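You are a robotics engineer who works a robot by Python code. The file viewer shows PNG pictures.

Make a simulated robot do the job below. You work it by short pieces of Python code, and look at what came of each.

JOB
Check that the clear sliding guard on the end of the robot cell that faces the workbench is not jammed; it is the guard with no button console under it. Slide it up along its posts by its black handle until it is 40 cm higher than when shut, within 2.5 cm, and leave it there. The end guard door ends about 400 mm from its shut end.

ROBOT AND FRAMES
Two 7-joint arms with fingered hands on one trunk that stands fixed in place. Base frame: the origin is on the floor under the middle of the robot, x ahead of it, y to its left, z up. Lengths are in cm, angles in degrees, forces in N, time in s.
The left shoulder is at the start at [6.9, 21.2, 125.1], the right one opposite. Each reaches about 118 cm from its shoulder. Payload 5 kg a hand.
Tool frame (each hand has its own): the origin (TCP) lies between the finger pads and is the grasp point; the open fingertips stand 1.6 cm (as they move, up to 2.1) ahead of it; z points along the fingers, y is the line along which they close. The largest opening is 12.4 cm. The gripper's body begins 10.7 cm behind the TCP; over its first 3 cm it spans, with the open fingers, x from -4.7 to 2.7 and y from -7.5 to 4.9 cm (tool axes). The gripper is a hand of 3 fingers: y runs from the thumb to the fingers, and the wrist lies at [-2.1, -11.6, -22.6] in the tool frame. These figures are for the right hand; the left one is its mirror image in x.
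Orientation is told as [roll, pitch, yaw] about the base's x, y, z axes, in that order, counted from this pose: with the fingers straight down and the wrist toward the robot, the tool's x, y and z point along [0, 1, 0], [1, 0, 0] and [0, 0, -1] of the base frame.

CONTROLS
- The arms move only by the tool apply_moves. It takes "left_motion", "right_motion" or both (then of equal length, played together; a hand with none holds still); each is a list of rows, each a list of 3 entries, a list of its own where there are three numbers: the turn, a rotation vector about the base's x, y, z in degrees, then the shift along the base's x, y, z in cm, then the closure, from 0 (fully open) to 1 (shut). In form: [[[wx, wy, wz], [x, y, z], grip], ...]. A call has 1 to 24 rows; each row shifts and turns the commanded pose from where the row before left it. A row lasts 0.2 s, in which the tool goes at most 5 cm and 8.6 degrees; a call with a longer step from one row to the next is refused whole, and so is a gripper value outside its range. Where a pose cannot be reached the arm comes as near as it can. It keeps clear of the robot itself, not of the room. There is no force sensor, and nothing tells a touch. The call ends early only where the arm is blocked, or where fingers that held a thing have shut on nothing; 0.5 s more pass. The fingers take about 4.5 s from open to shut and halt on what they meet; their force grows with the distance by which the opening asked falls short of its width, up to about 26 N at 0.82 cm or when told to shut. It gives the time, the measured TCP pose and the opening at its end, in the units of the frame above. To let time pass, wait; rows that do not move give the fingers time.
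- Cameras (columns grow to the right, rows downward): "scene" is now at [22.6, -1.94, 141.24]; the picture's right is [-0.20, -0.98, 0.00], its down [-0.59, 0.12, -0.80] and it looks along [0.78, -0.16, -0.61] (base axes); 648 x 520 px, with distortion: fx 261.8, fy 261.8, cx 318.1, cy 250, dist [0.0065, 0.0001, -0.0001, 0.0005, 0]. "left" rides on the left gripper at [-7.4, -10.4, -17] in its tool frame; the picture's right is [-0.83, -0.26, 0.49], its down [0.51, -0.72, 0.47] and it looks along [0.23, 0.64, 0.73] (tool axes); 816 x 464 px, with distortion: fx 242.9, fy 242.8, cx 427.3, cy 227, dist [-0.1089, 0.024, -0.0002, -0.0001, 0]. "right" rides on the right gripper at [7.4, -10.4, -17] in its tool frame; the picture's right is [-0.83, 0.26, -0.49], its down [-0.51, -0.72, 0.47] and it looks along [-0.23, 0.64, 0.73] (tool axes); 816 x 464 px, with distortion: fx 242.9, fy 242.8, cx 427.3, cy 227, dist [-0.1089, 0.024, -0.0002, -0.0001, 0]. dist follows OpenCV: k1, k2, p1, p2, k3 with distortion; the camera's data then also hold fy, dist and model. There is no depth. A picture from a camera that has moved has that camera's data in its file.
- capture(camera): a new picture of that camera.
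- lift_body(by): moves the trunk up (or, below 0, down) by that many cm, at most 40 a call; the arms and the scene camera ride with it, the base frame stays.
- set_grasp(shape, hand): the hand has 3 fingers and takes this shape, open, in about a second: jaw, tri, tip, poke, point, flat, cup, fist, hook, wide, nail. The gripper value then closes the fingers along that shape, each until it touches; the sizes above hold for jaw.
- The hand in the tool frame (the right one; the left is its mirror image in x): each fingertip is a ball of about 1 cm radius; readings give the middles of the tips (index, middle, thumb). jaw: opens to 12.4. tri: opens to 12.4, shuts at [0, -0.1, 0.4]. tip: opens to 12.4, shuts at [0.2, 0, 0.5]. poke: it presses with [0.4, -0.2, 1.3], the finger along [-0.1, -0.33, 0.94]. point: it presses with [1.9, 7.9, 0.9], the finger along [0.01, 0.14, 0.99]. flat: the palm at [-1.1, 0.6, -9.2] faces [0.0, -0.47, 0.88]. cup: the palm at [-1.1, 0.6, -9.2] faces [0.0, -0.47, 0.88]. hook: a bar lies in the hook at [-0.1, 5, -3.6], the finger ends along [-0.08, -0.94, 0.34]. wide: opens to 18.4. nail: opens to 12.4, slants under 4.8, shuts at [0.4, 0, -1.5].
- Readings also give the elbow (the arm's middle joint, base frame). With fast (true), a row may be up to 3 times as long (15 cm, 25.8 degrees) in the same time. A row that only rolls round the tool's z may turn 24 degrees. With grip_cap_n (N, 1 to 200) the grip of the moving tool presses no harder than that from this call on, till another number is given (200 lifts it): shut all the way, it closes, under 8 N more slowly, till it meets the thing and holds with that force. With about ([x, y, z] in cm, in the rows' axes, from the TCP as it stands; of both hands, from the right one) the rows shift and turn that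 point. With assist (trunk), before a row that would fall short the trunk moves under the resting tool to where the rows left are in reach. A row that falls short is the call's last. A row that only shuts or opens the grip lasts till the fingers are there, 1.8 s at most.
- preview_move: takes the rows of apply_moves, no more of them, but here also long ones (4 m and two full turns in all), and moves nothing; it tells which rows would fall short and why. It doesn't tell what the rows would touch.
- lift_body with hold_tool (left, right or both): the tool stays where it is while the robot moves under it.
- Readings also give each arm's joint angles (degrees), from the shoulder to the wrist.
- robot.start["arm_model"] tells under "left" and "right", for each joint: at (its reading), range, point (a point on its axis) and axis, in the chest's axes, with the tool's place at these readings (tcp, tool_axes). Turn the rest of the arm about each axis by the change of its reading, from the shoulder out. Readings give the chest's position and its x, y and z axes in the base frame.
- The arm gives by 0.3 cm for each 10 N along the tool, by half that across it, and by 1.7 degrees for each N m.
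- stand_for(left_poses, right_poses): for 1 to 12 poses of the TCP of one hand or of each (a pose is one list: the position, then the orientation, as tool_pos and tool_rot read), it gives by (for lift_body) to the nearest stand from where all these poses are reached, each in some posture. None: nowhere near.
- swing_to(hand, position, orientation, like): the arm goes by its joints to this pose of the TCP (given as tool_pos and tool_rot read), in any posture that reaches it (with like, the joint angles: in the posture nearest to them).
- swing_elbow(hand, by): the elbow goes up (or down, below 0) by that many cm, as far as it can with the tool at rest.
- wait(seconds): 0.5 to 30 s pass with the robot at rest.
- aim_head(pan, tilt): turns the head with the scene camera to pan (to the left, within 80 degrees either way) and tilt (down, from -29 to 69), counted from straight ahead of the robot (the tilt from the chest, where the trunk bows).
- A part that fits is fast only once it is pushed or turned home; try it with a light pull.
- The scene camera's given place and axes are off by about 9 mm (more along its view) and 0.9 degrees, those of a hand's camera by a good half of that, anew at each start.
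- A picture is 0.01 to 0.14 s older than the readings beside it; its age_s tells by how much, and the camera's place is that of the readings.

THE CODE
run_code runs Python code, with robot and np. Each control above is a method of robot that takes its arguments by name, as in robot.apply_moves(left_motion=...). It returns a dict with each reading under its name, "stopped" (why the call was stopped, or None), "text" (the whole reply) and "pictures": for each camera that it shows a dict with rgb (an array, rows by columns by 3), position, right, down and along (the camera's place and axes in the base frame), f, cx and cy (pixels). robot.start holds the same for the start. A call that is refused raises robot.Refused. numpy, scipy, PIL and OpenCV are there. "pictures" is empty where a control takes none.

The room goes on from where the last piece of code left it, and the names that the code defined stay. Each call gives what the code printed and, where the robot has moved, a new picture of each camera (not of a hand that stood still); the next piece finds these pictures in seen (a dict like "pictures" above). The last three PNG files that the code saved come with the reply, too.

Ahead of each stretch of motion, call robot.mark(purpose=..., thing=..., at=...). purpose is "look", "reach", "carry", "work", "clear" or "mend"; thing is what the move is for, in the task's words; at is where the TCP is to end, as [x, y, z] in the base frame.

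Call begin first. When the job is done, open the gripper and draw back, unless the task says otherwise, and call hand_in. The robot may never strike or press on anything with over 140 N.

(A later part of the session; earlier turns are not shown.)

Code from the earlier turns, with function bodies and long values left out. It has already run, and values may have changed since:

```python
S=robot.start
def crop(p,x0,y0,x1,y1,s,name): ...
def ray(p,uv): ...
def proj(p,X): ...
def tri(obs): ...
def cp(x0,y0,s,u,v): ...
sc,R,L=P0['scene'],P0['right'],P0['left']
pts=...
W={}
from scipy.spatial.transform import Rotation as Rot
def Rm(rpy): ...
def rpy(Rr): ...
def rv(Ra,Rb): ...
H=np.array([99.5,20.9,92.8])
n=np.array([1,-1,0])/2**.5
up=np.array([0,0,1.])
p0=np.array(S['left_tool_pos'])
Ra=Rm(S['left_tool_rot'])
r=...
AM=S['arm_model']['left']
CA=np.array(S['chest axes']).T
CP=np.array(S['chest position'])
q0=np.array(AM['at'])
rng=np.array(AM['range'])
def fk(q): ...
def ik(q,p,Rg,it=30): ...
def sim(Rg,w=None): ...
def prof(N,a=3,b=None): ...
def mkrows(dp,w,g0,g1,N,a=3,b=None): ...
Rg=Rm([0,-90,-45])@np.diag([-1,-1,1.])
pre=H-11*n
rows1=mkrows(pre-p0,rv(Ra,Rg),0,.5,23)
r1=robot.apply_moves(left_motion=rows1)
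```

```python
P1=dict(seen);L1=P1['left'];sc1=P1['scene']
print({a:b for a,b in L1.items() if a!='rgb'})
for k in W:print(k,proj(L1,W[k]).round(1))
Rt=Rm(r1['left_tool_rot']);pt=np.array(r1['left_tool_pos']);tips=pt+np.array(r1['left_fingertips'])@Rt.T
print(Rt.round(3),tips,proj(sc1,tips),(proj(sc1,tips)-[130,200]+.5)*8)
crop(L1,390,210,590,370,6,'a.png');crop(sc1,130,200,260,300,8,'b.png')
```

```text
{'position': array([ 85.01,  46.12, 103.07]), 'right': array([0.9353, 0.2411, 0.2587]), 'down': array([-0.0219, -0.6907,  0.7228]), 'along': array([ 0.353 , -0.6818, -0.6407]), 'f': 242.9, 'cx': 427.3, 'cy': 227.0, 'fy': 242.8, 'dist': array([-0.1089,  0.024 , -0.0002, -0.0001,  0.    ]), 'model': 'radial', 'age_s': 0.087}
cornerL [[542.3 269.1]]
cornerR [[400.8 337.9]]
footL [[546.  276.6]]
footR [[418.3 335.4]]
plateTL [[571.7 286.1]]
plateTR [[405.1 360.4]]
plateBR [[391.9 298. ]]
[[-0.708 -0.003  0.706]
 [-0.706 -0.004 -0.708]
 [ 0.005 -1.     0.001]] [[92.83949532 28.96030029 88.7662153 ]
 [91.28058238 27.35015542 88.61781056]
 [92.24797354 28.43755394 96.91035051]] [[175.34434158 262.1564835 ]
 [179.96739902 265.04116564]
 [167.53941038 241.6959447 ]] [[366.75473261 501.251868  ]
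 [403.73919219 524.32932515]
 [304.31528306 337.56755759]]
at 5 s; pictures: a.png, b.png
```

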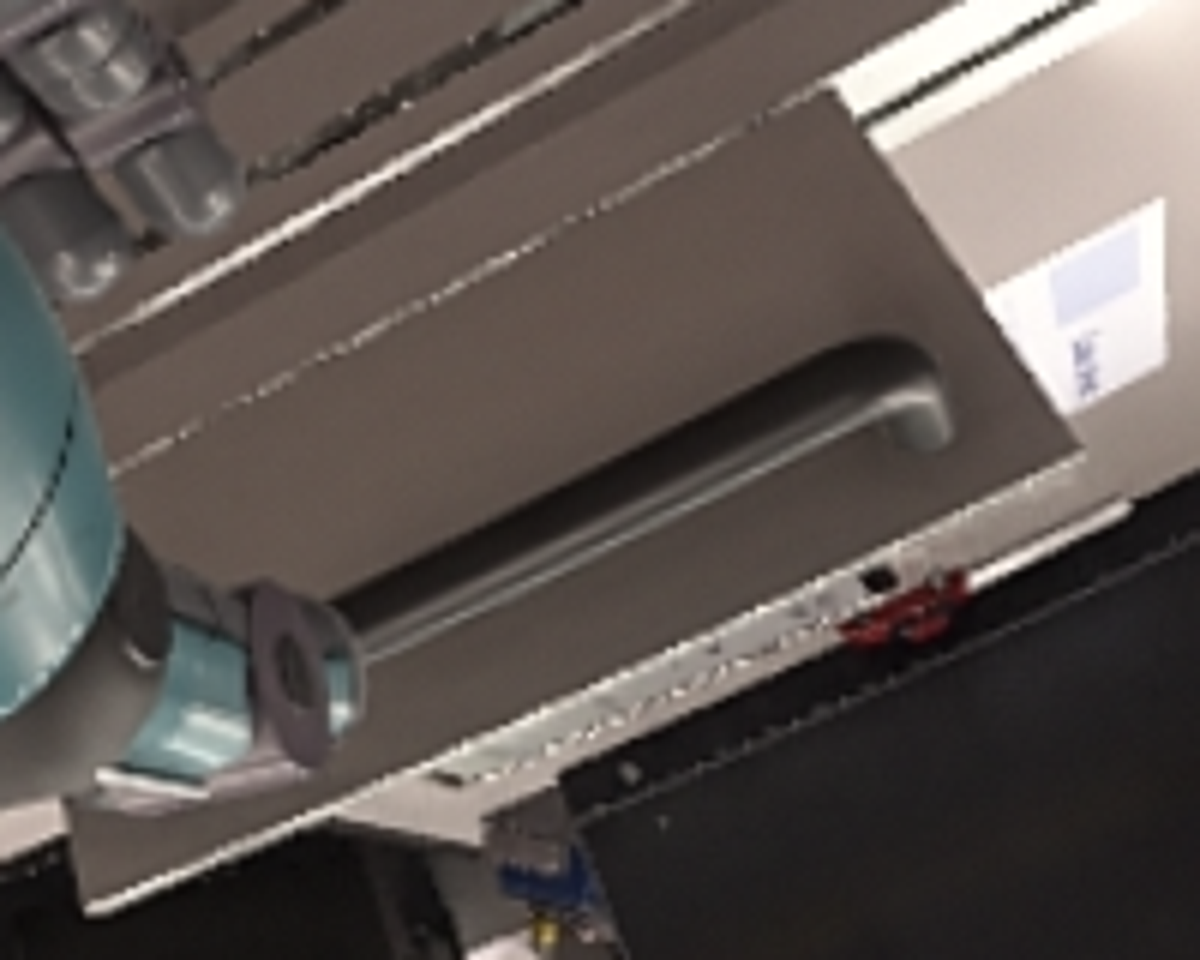

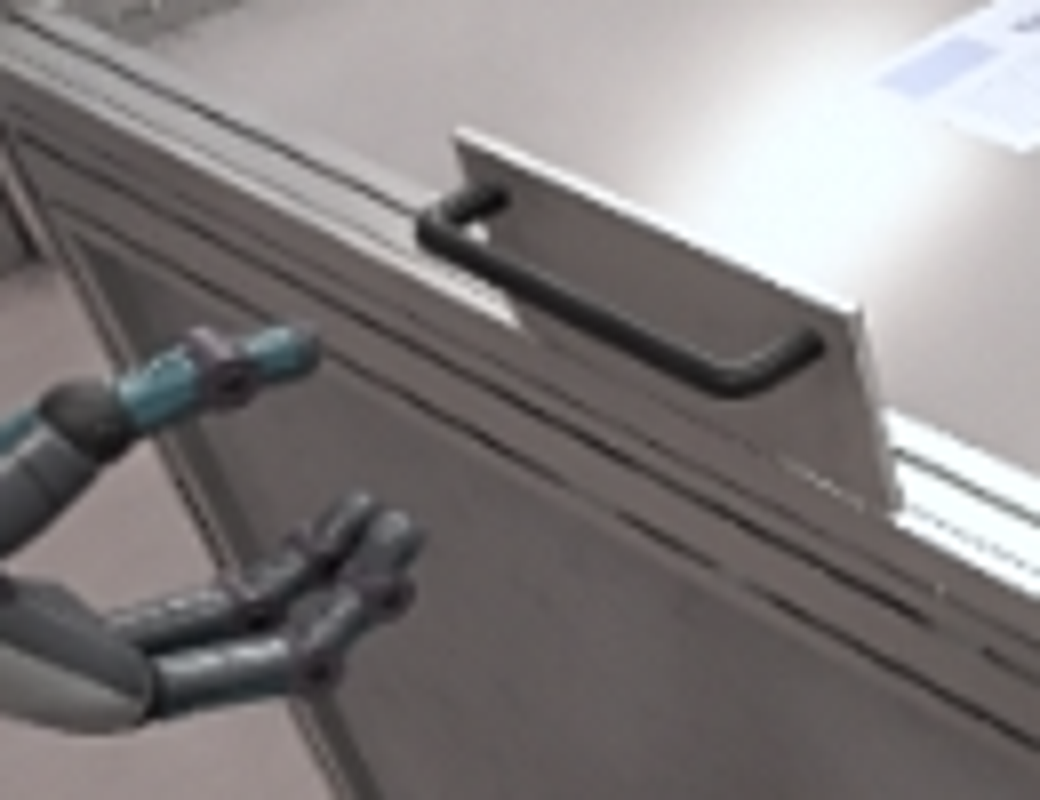

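```python
from scipy.optimize import least_squares
def adj(p,d):
    A=np.array([p['right'],p['down'],p['along']]).T
    B=A@Rot.from_rotvec(d[3:],degrees=True).as_matrix()
    q=dict(p);q['position']=p['position']+A@d[:3];q['right'],q['down'],q['along']=B.T;return q
print((proj(L1,tips)-[390,210]+.5)*6)
def model(x):
    c=x[:3];a=np.radians(x[3]);tt=np.array([np.cos(a),np.sin(a),0]);nn=np.array([np.sin(a),-np.cos(a),0])
    hl,so,pw,zt,zb=x[4:9]
    return dict(c=c,t=tt,n=nn,footL=c+hl*tt+so*nn,footR=c-hl*tt+so*nn,cornerL=c+(hl-.35)*tt+.35*nn,cornerR=c-(hl-.35)*tt+.35*nn,
      plateTL=c+pw*tt+so*nn+zt*up,plateTR=c-pw*tt+so*nn+zt*up,plateBR=c-pw*tt+so*nn+zb*up,plateBL=c+pw*tt+so*nn+zb*up)
o1={'footL':(922,425),'plateTL':(1083,447),'plateTR':(84,905),'plateBL':(833,86),'cornerL':(888,378)}
def lres(p,uv,M):
    o,d=ray(p,uv);m=np.cross(d,M['t']);m/=np.linalg.norm(m);return (M['c']-o)@m/np.linalg.norm(M['c']-o)*p['f']
def res(x):
    M=model(x);ds,dl,dr=x[9:15],x[15:21],x[21:27];e=[]
    cs,cl,cr,cl1,cs1=adj(sc,ds),adj(L,dl),adj(R,dr),adj(L1,dl),adj(sc1,ds)
    for k,(a,b,c) in pts.items():
        w=.7 if 'foot' in k else 1.2
        e+=list(w*(proj(cs,M[k])[0]-cp(170,200,10,*a)))+list(w*(proj(cr,M[k])[0]-cp(300,145,10,*b)))+list(w*(proj(cl,M[k])[0]-cp(450,170,10,*c)))
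    for k,a in o1.items():e+=list(proj(cl1,M[k])[0]-cp(390,210,6,*a))
    for uv in [(400,611),(600,508),(780,414)]:e.append(lres(cl1,cp(390,210,6,*uv),M))
    for uv in [(200,328),(320,393),(450,463)]:e.append(2*lres(cs,cp(170,200,10,*uv),M))
    for X,a in zip(tips,[(356,515),(398,535),(296,349)]):e+=list(1.5*(proj(cs1,X)[0]-cp(130,200,8,*a)))
    for X,a in zip(tips[:2],[(192,185),(82,250)]):e+=list(.5*(proj(cl1,X)[0]-cp(390,210,6,*a)))
    e+=list(ds/np.array([.45,.45,.7,.52,.52,.52]))+list(dl/.3)+list(dr/.3)
    return np.array(e)
fit=least_squares(res,np.r_[H,45,10,4,12,2,-8,np.zeros(18)])
X=fit.x;sd=np.sqrt(np.diag(np.linalg.inv(fit.jac.T@fit.jac)))
print(X.round(2),sd[:9].round(2),np.std(fit.fun))
M=model(X)
```

```text
[[195.0673368  187.70465655]
 [ 83.02732659 247.60579313]
 [297.18062514 691.01581601]]
[98.99 21.01 93.03 44.76  9.94  4.18 12.32  1.85 -8.16 -0.04 -0.24  0.16  0.06  0.16  0.08  0.06 -0.06 -0.3  -0.23  0.07  0.   -0.01 -0.09 -0.01  0.16 -0.    0.03] [0.18 0.13 0.15 0.42 0.09 0.14 0.1  0.11 0.17] 0.4631696766620074
at 5 s; pictures: none, as the robot has not moved
```

```python
H=M['c'].copy();G=H+0.8*n
robot.mark(purpose="reach",thing="black handle of the end guard",at=G.round(1).tolist())
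rows2=mkrows(G-pre-np.array([.15,0,-.05]),[0,0,0],.5,.62,7,1,3)+[[[0,0,0],[0,0,0],1.0]]
r2=robot.apply_moves(left_motion=rows2)
print(r2['text'])
P2={'left':robot.capture(camera='left')['pictures']['left'],'scene':robot.capture(camera='scene')['pictures']['scene']}
crop(P2['left'],300,150,580,380,4,'a.png');crop(P2['scene'],140,190,270,290,8,'b.png')
```

```text
clock: 9.6
left_tool_pos: [99.59, 20.41, 92.93]
left_tool_rot: [109.2, 89.8, -115.8]
left_opening: 1.03
left_shape: jaw
left_fingertips: [[-0.76, 1.16, 0.43], [1.52, 1.24, 0.46], [0.03, -1.5, 0.37]]
left_joint angles: [-63.7, 139.0, 61.7, 70.9, 150.5, -18.2, 120.5]
left_elbow: [45.24, 50.26, 123.77]
right_tool_pos: [50.6, -5.01, 154.31]
right_tool_rot: [0.0, 0.1, 0.1]
right_opening: 12.37
right_shape: jaw
right_fingertips: [[0.96, 7.07, 0.41], [-1.58, 7.24, 0.53], [0.0, -7.21, 0.21]]
right_joint angles: [154.7, 32.6, -64.5, 103.9, -81.8, 115.1, -106.7]
right_elbow: [38.79, -44.36, 152.65]
left joints allow a turn about the tool's z of: [30.0, -20.0]
trunk travel left (down, up): [-44.5, 11.9]
chest position: [5.04, -0.09, 126.08]
chest axes: [[0.8977, 0.0001, -0.4406], [0.0, 1.0, 0.0002], [0.4406, -0.0002, 0.8977]]
head pan, tilt: [-11.6, 37.3]
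at 10 s; pictures: scene, left, a.png, b.png
```

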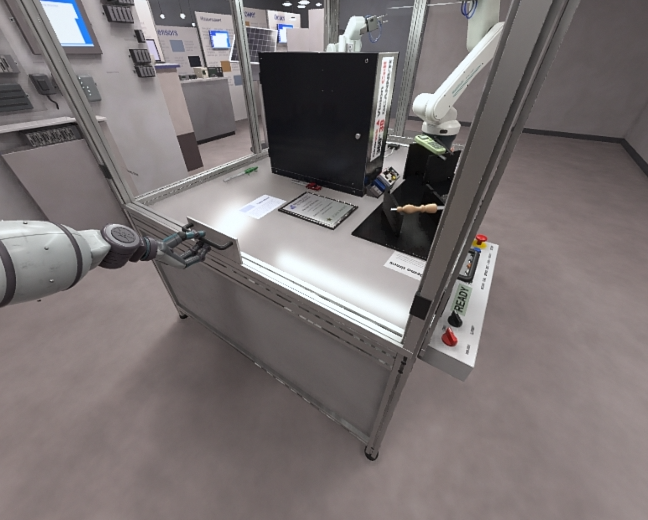

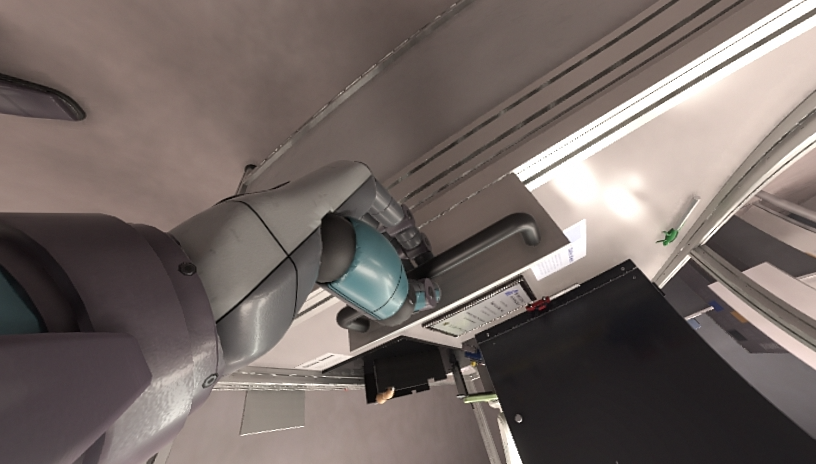

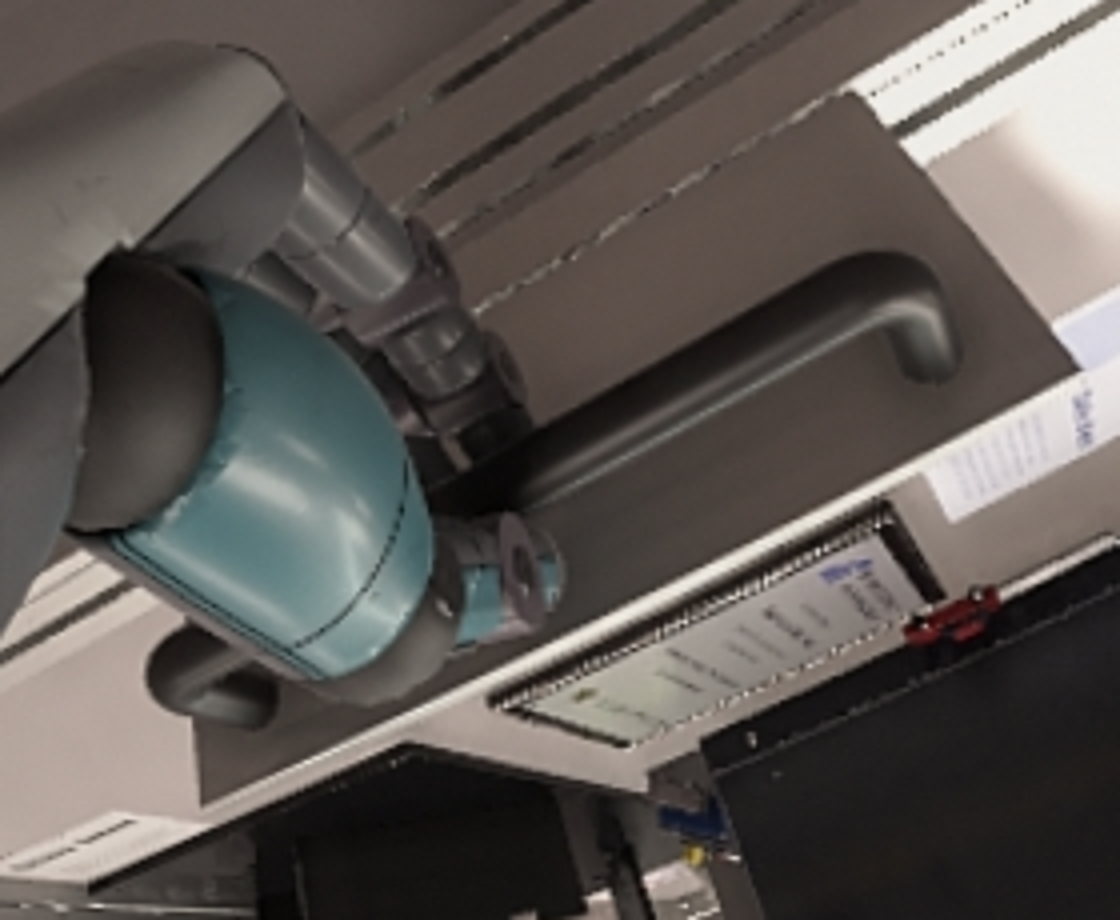

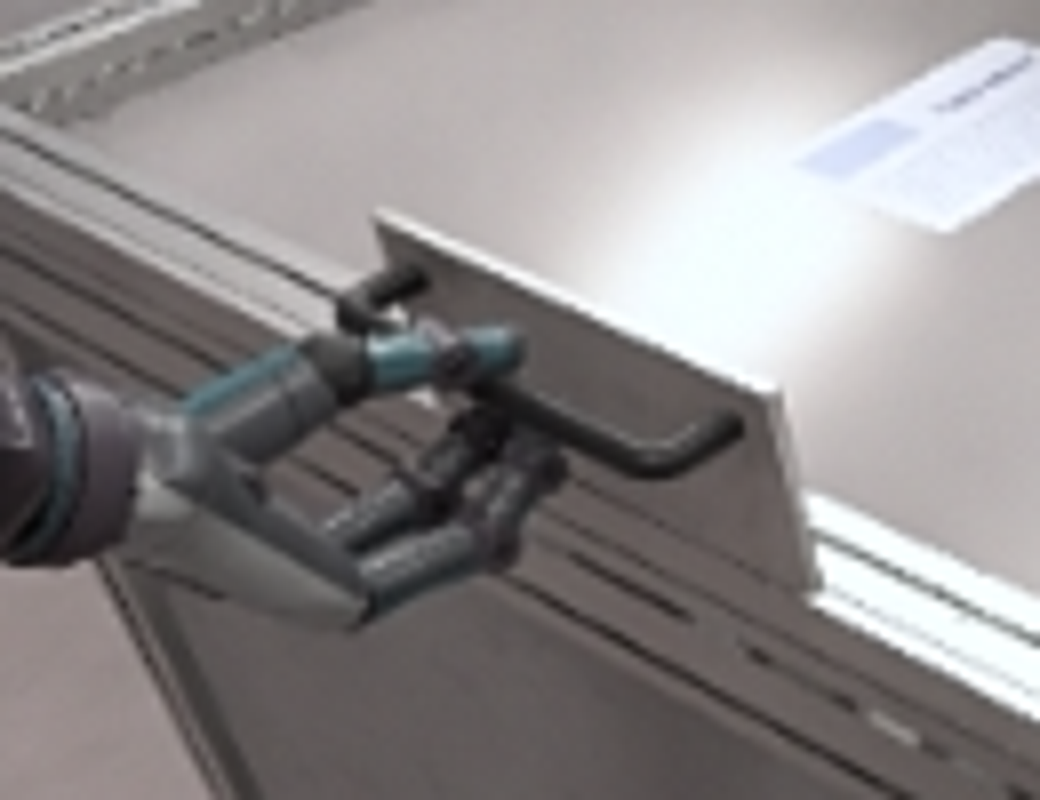

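```python
z0=r2['left_tool_pos'][2]
print(robot.preview_move(left_motion=[[[0,0,0],[0,0,41],1]])['text'])
robot.mark(purpose="work",thing="clear sliding end guard, by its black handle",at=(np.array(r2['left_tool_pos'])+2*up).round(1).tolist())
r3=robot.apply_moves(left_motion=[[[0,0,0],[0,0,.5],1.0]]*4)
print(r3['text'])
P3={'left':robot.capture(camera='left')['pictures']['left'],'scene':robot.capture(camera='scene')['pictures']['scene']}
crop(P3['left'],300,150,580,380,4,'a.png');crop(P3['scene'],140,190,270,290,8,'b.png')
```

```text
every row is in reach
left fingertips at the last pose, as now bent (base frame): [[100.3, 20.8, 132.7], [98.6, 19.1, 132.6], [99.7, 20.3, 135.4]]
clock: 10.7
left_tool_pos: [99.58, 20.39, 94.39]
left_tool_rot: [-4.1, 89.6, 130.9]
left_opening: 0.86
left_shape: jaw
left_fingertips: [[-0.93, 1.4, 0.51], [1.6, 1.44, 0.46], [-0.09, -1.18, 0.16]]
left_joint angles: [-62.0, 138.7, 61.2, 72.0, 147.8, -18.5, 123.7]
left_elbow: [45.11, 50.56, 124.64]
right_tool_pos: [50.72, -4.87, 154.28]
right_tool_rot: [0.0, 0.1, 0.1]
right_opening: 12.37
right_shape: jaw
right_fingertips: [[0.96, 7.07, 0.41], [-1.58, 7.24, 0.53], [0.0, -7.21, 0.21]]
right_joint angles: [154.8, 32.6, -64.5, 103.8, -81.8, 115.2, -106.7]
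right_elbow: [38.79, -44.36, 152.65]
left joints allow a turn about the tool's z of: [30.0, -20.0]
trunk travel left (down, up): [-44.5, 11.9]
chest position: [5.29, -0.03, 126.06]
chest axes: [[0.8972, 0.0, -0.4417], [0.0, 1.0, 0.0], [0.4417, 0.0, 0.8972]]
head pan, tilt: [-11.6, 37.3]
at 11 s; pictures: scene, left, a.png, b.png
```

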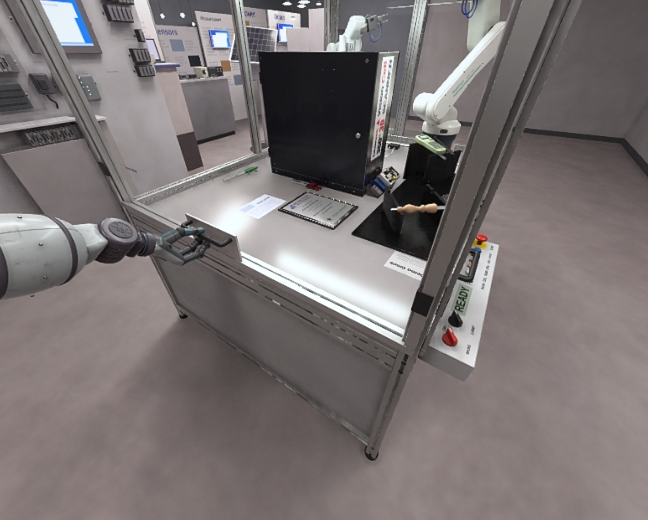

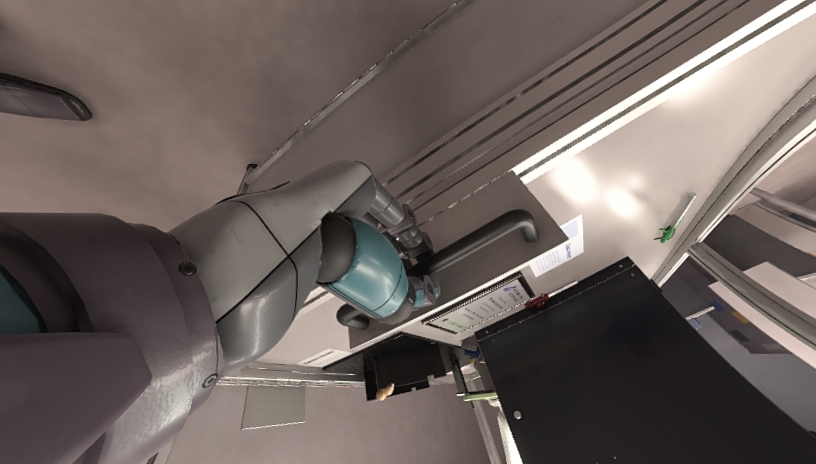

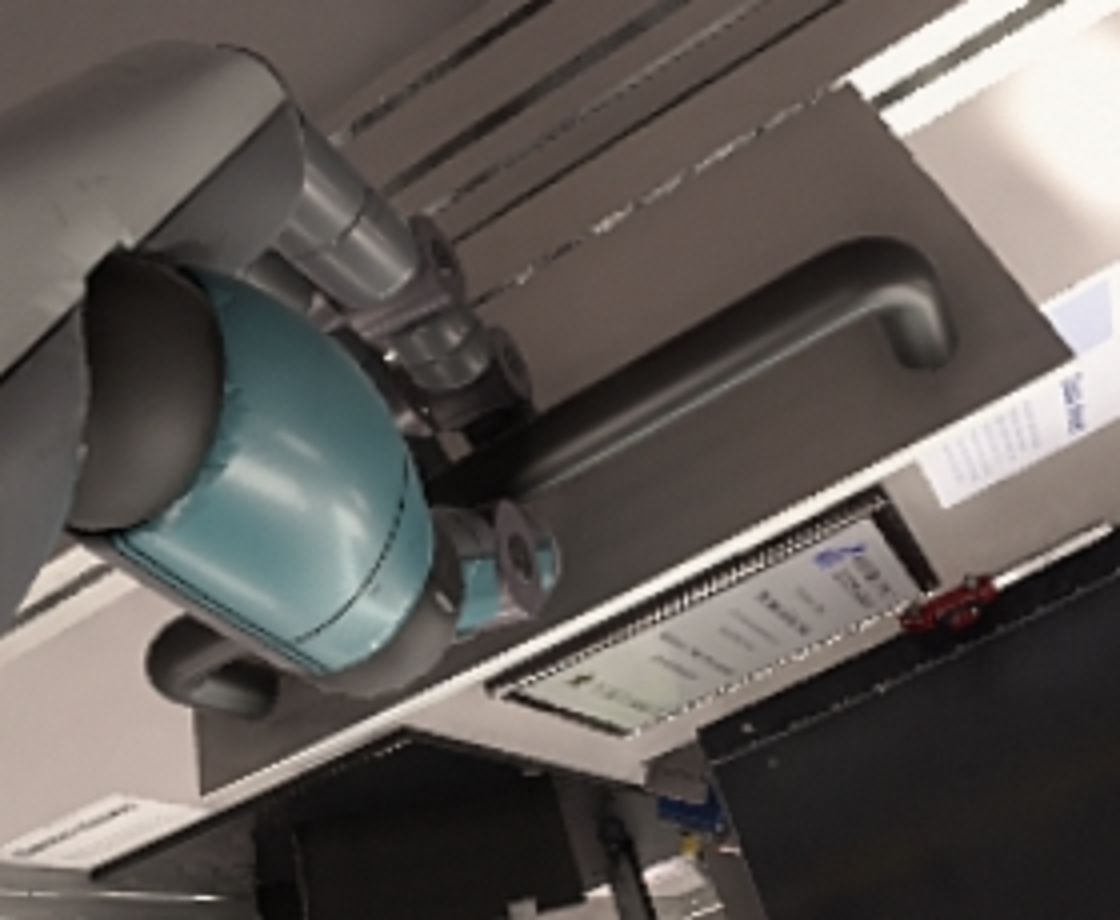

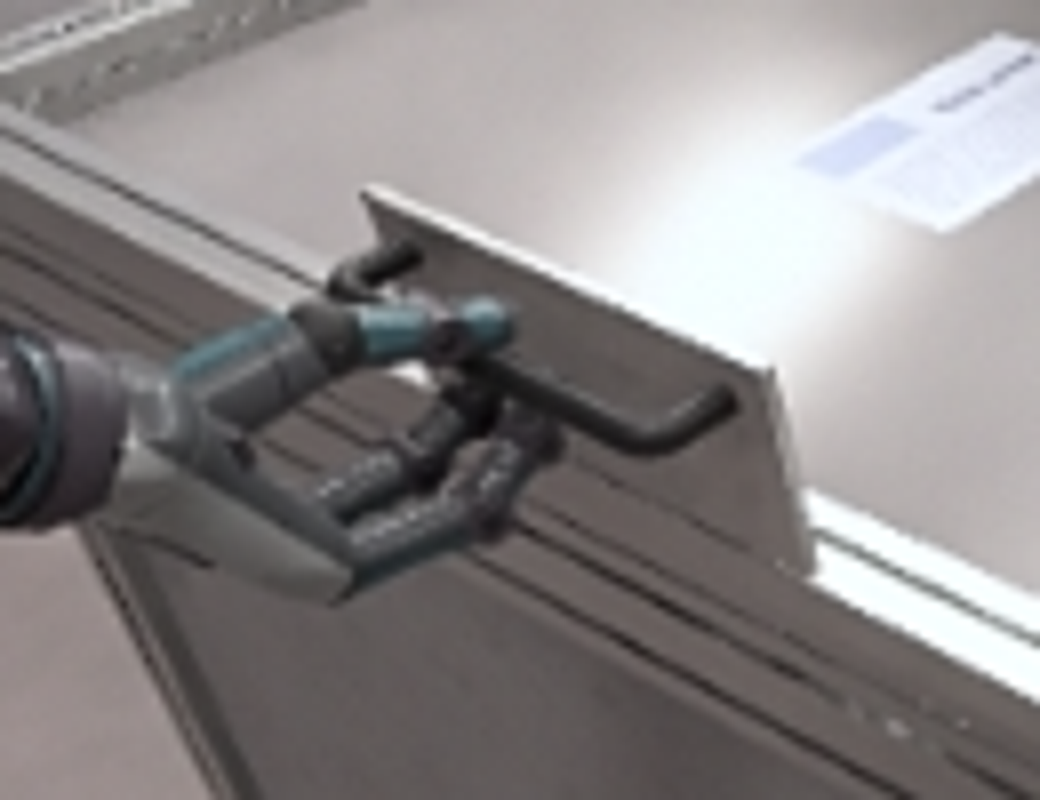

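```python
robot.mark(purpose="work",thing="clear sliding end guard, by its black handle",at=[99.6,20.4,round(z0+40.3,1)])
r4=robot.apply_moves(left_motion=mkrows([0,0,38.8],[0,0,0],1,1,24,2,4))
print(r4['text'])
P4={'left':robot.capture(camera='left')['pictures']['left'],'scene':robot.capture(camera='scene')['pictures']['scene']}
crop(P4['left'],300,150,580,380,4,'a.png');crop(P4['scene'],80,50,230,150,8,'b.png')
for k in ('plateTL','plateTR','plateBL','plateBR'):
    print(k,((proj(adj(P4['scene'],X[9:15]),M[k]+40*up)-[80,50]+.5)*8).round(0),((proj(adj(P4['left'],X[15:21]),M[k]+40*up)-[300,150]+.5)*4).round(0))
```

```text
clock: 15.8
left_tool_pos: [99.77, 20.26, 133.81]
left_tool_rot: [-86.1, 89.9, 49.0]
left_opening: 0.87
left_shape: jaw
left_fingertips: [[-0.79, 1.3, 0.37], [1.58, 1.25, 0.41], [-0.03, -1.11, 0.16]]
left_joint angles: [-31.8, 139.6, 58.8, 71.2, 140.7, -41.3, 147.5]
left_elbow: [40.34, 49.64, 144.08]
right_tool_pos: [50.9, -5.03, 154.12]
right_tool_rot: [0.0, 0.2, 0.1]
right_opening: 12.37
right_shape: jaw
right_fingertips: [[0.96, 7.07, 0.41], [-1.58, 7.24, 0.53], [0.0, -7.21, 0.21]]
right_joint angles: [154.5, 32.7, -64.5, 104.0, -81.9, 115.1, -106.6]
right_elbow: [38.99, -44.07, 152.87]
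left joints allow a turn about the tool's z of: [40.0, -60.0]
trunk travel left (down, up): [-44.5, 11.9]
chest position: [5.24, -0.09, 126.13]
chest axes: [[0.8978, 0.0001, -0.4404], [0.0, 1.0, 0.0003], [0.4404, -0.0003, 0.8978]]
head pan, tilt: [-11.6, 37.3]
plateTL [[475. 256.]] [[1048.  331.]]
plateTR [[966. 308.]] [[181. 779.]]
plateBL [[595. 597.]] [[829.  66.]]
plateBR [[1058.  701.]] [[162. 478.]]
at 16 s; pictures: scene, left, a.png, b.png
```

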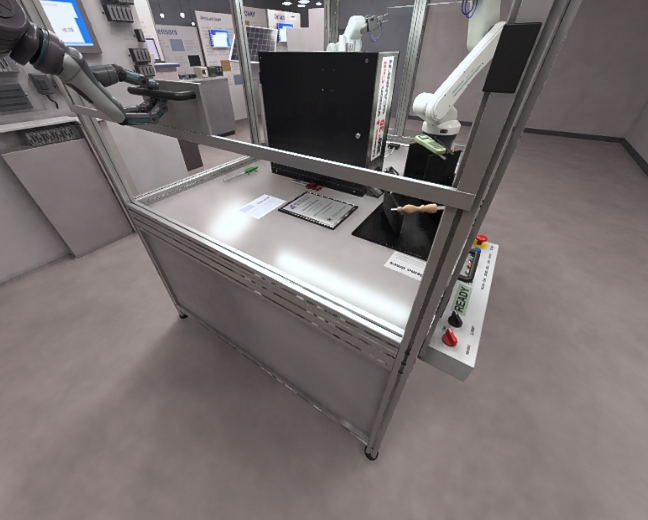

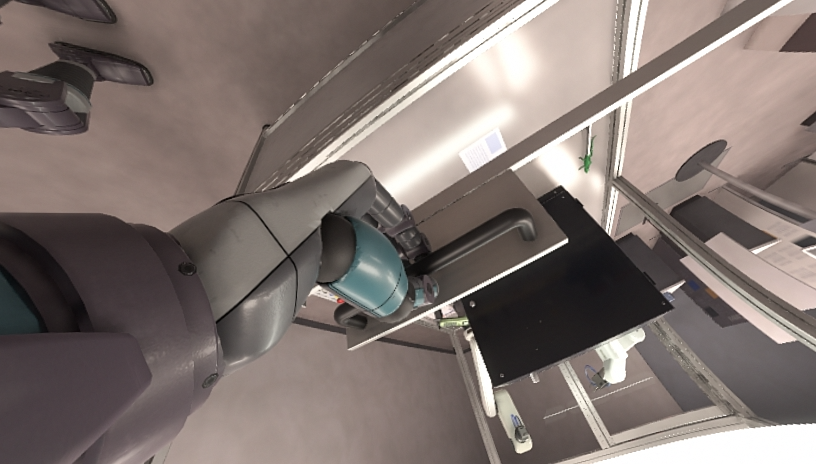

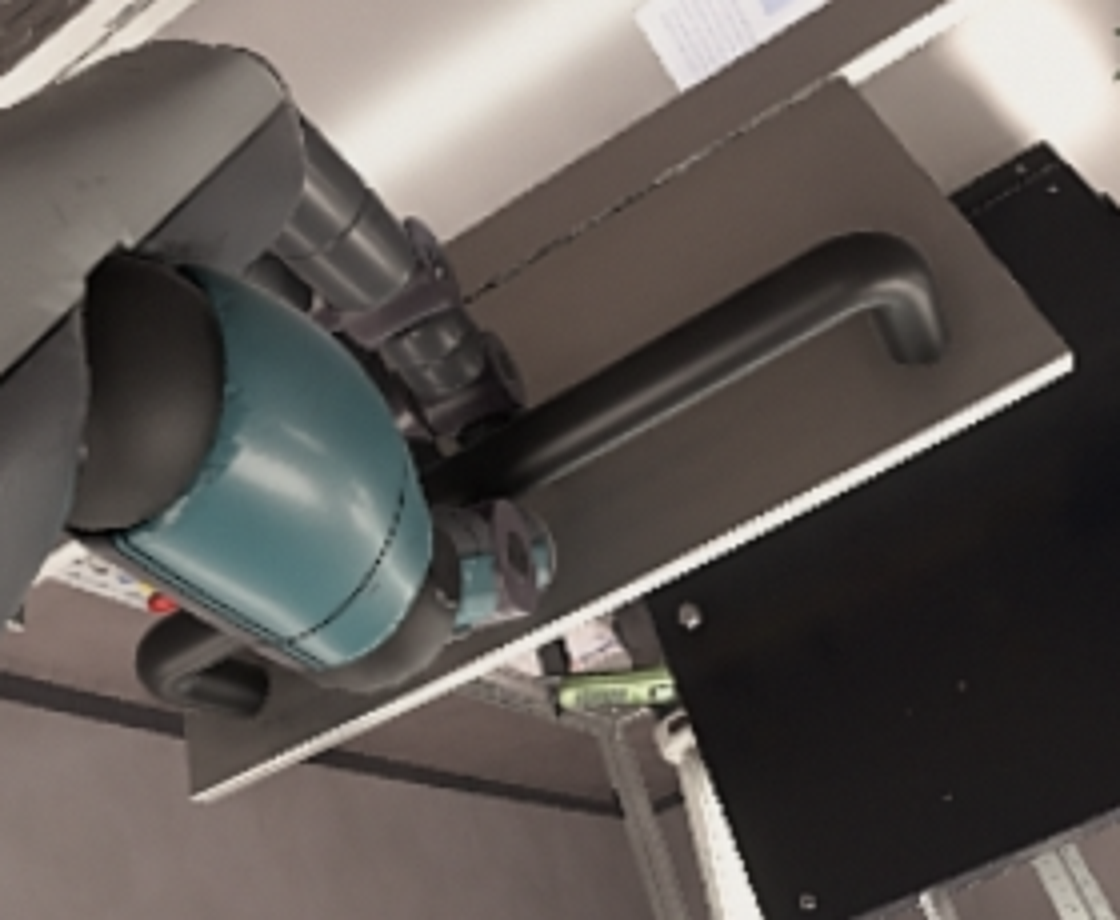

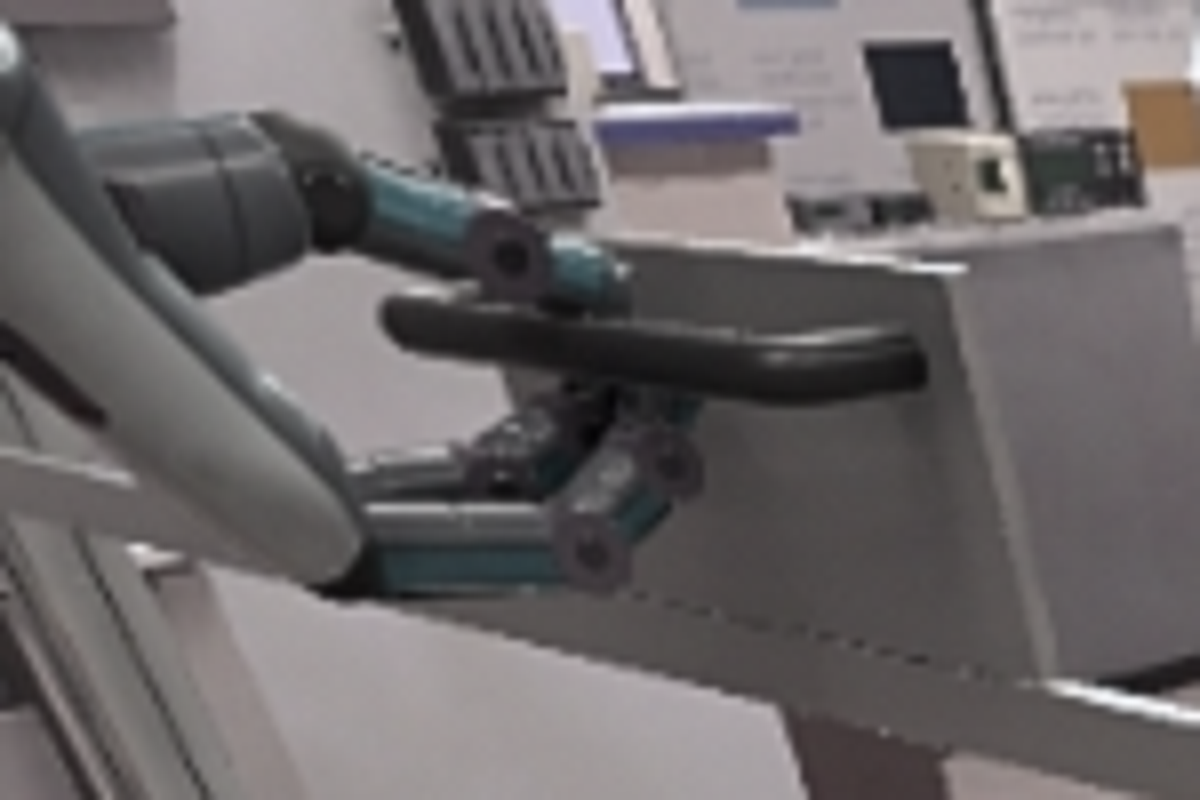

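```python
robot.mark(purpose="clear",thing="black handle of the end guard",at=r4['left_tool_pos'])
r5=robot.apply_moves(left_motion=[[[0,0,0],[0,0,0],.55]])
print(r5['text'])
P5={'scene':robot.capture(camera='scene')['pictures']['scene']}
crop(P5['scene'],80,50,230,150,8,'b.png')
print(robot.preview_move(left_motion=[[[0,0,0],(-18*n).tolist(),0]])['text'])
```

```text
clock: 17.6
left_tool_pos: [99.47, 20.43, 133.79]
left_tool_rot: [-83.9, 89.9, 51.3]
left_opening: 5.35
left_shape: jaw
left_fingertips: [[-0.77, 3.71, 0.5], [1.57, 3.61, 0.53], [-0.04, -3.78, 0.28]]
left_joint angles: [-31.9, 139.5, 58.8, 71.4, 140.8, -41.3, 147.5]
left_elbow: [40.62, 49.97, 144.17]
right_tool_pos: [50.54, -4.93, 154.41]
right_tool_rot: [0.0, 0.1, 0.1]
right_opening: 12.37
right_shape: jaw
right_fingertips: [[0.96, 7.07, 0.41], [-1.58, 7.24, 0.53], [0.0, -7.21, 0.21]]
right_joint angles: [154.5, 32.7, -64.5, 104.0, -81.9, 115.1, -106.6]
right_elbow: [38.68, -44.24, 152.56]
left joints allow a turn about the tool's z of: [40.0, -60.0]
trunk travel left (down, up): [-44.5, 11.9]
chest position: [5.04, -0.01, 126.08]
chest axes: [[0.8988, 0.0, -0.4384], [0.0, 1.0, -0.0001], [0.4384, 0.0001, 0.8988]]
head pan, tilt: [-11.6, 37.3]
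every row is in reach
left fingertips at the last pose, as now bent (base frame): [[87.7, 33.4, 130.1], [86.0, 31.7, 130.0], [86.9, 33.0, 137.6]]
at 18 s; pictures: scene, right, left, b.png
```

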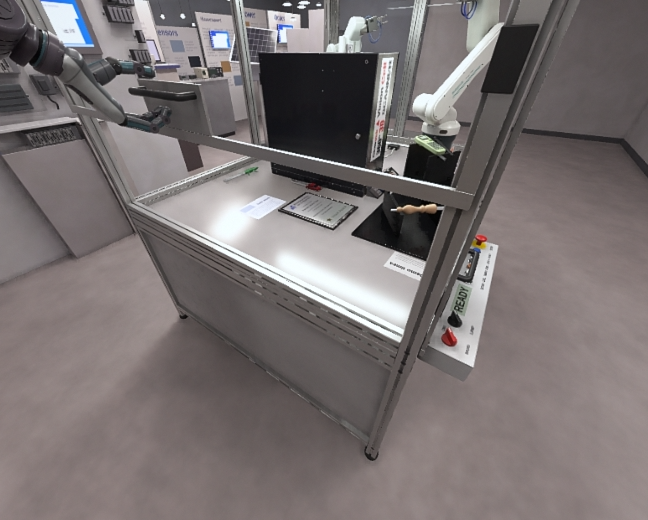

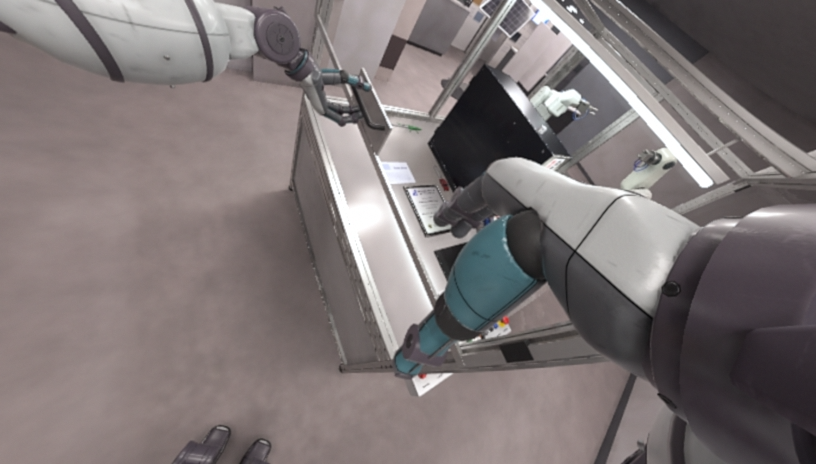

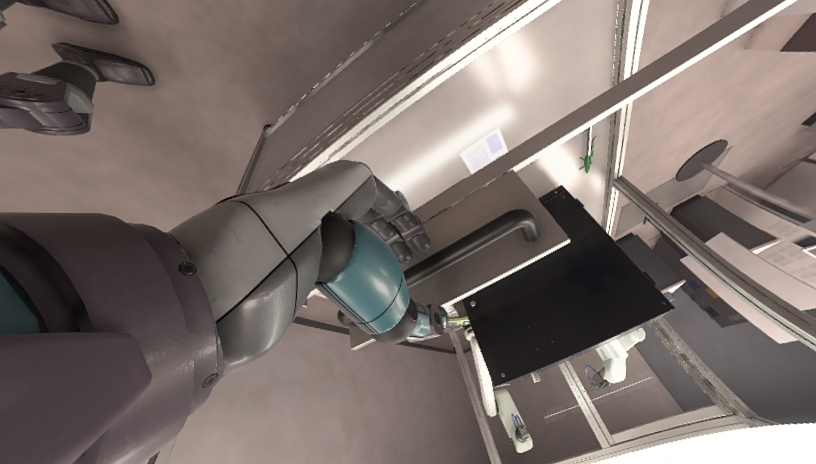

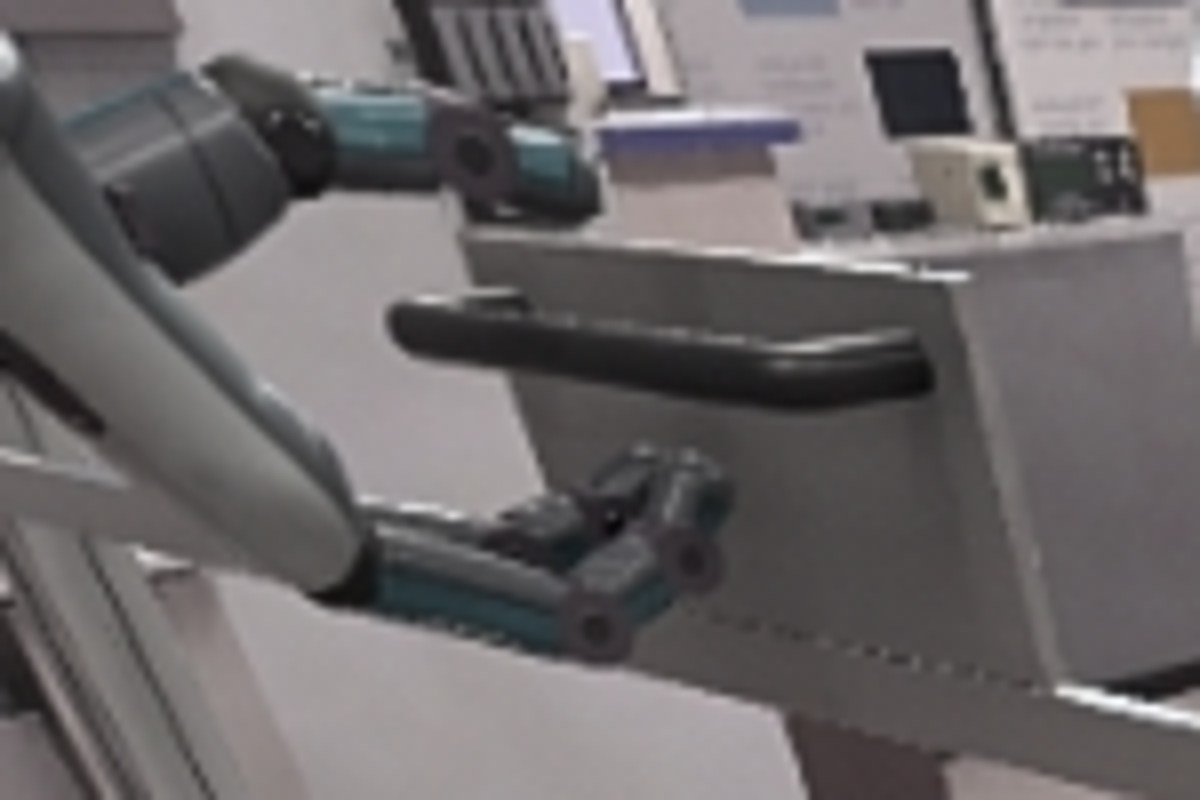

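```python
import time
robot.mark(purpose="clear",thing="black handle of the end guard",at=(np.array(r5['left_tool_pos'])-18*n).round(1).tolist())
r6=robot.apply_moves(left_motion=mkrows(-18*n,[0,0,0],.55,0,10,2,2))
print(r6['text'])
time.sleep(2)
c=robot.capture(camera='scene');s6=c['pictures']['scene'];print(c['text'][:200])
crop(s6,80,50,230,150,8,'b.png')
for k,uv in (('plateTL',(460,236)),('plateTR',(950,282)),('plateBR',(1040,688))):
    f=least_squares(lambda h:proj(adj(P5['scene'],X[9:15]),M[k]+h[0]*up)[0]-cp(80,50,8,*uv),[40.]);print(k,f.x.round(2),f.fun.round(1))
```

```text
clock: 20.1
left_tool_pos: [86.8, 33.31, 133.7]
left_tool_rot: [-74.5, 89.9, 60.5]
left_opening: 10.51
left_shape: jaw
left_fingertips: [[-0.86, 6.19, 0.53], [1.52, 6.08, 0.5], [0.0, -6.33, 0.36]]
left_joint angles: [-20.5, 119.5, 54.1, 89.0, 134.8, -45.6, 147.9]
left_elbow: [27.39, 61.38, 141.38]
right_tool_pos: [50.58, -4.91, 154.41]
right_tool_rot: [0.0, 0.1, 0.1]
right_opening: 12.37
right_shape: jaw
right_fingertips: [[0.96, 7.07, 0.41], [-1.58, 7.24, 0.53], [0.0, -7.21, 0.21]]
right_joint angles: [154.8, 32.5, -64.4, 103.8, -81.8, 115.2, -106.7]
right_elbow: [38.96, -44.45, 152.23]
left joints allow a turn about the tool's z of: [100.0, -60.0]
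trunk travel left (down, up): [-44.5, 11.9]
chest position: [5.12, 0.02, 125.85]
chest axes: [[0.8972, 0.0, -0.4416], [-0.0001, 1.0, -0.0001], [0.4416, 0.0001, 0.8972]]
head pan, tilt: [-11.6, 37.3]
taken
plateTL [40.84] [ 1.4 -0.5]
plateTR [40.82] [ 1.6 -0.4]
plateBR [40.6] [ 2.1 -0.5]
at 20 s; pictures: scene, left, b.png
```

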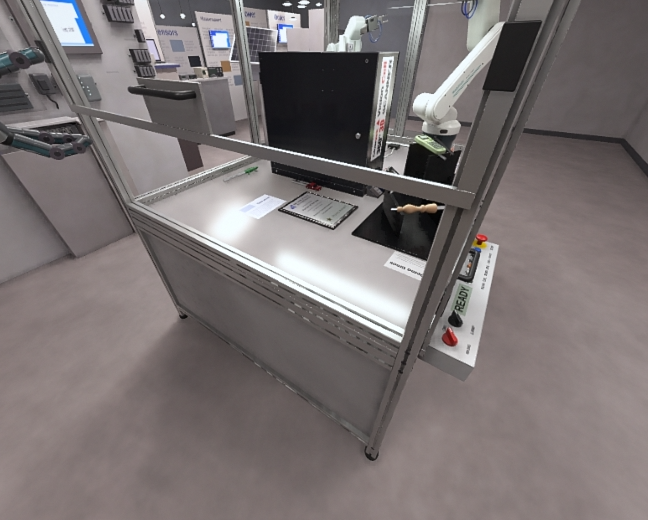

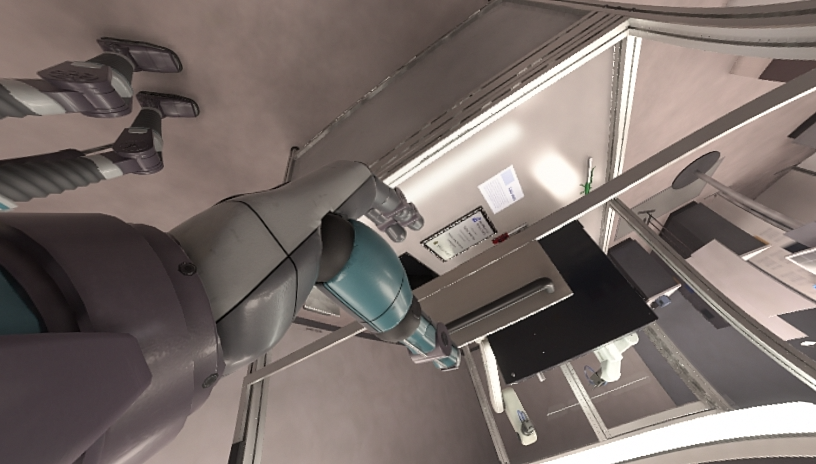

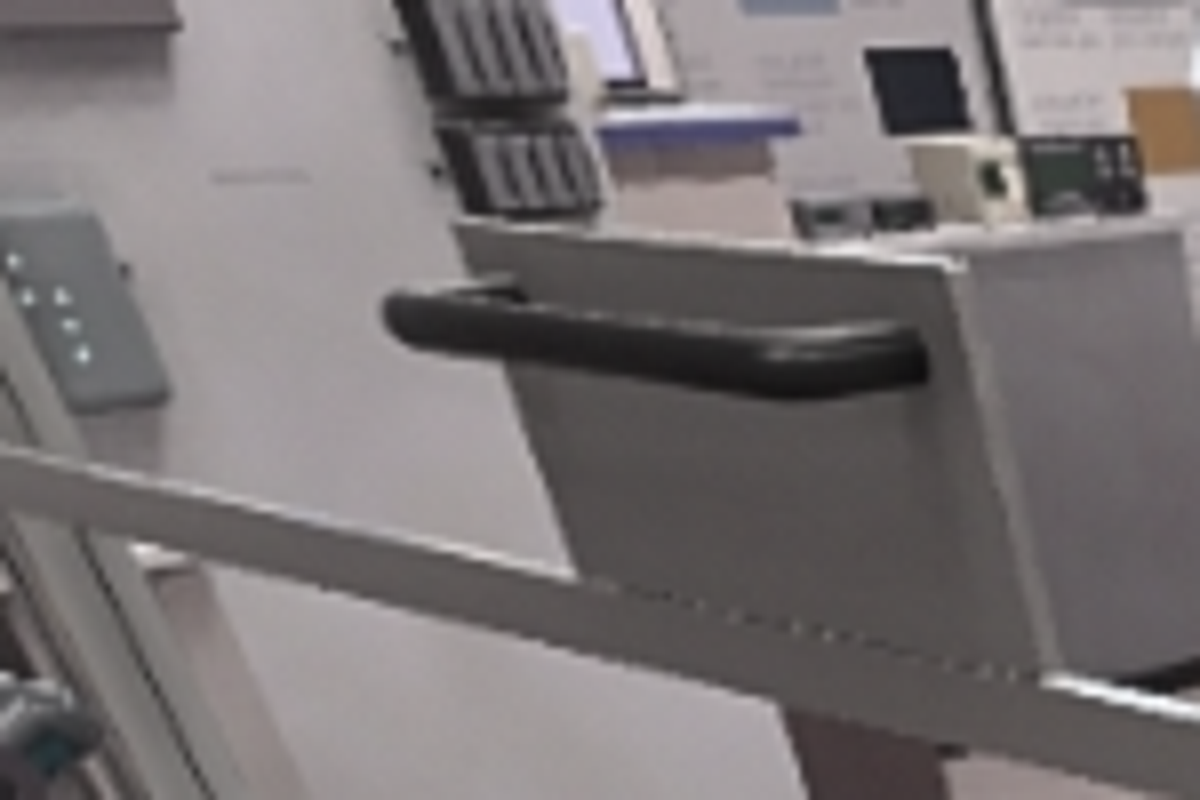

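Request:
hand_in()

```text
Handed in.
```

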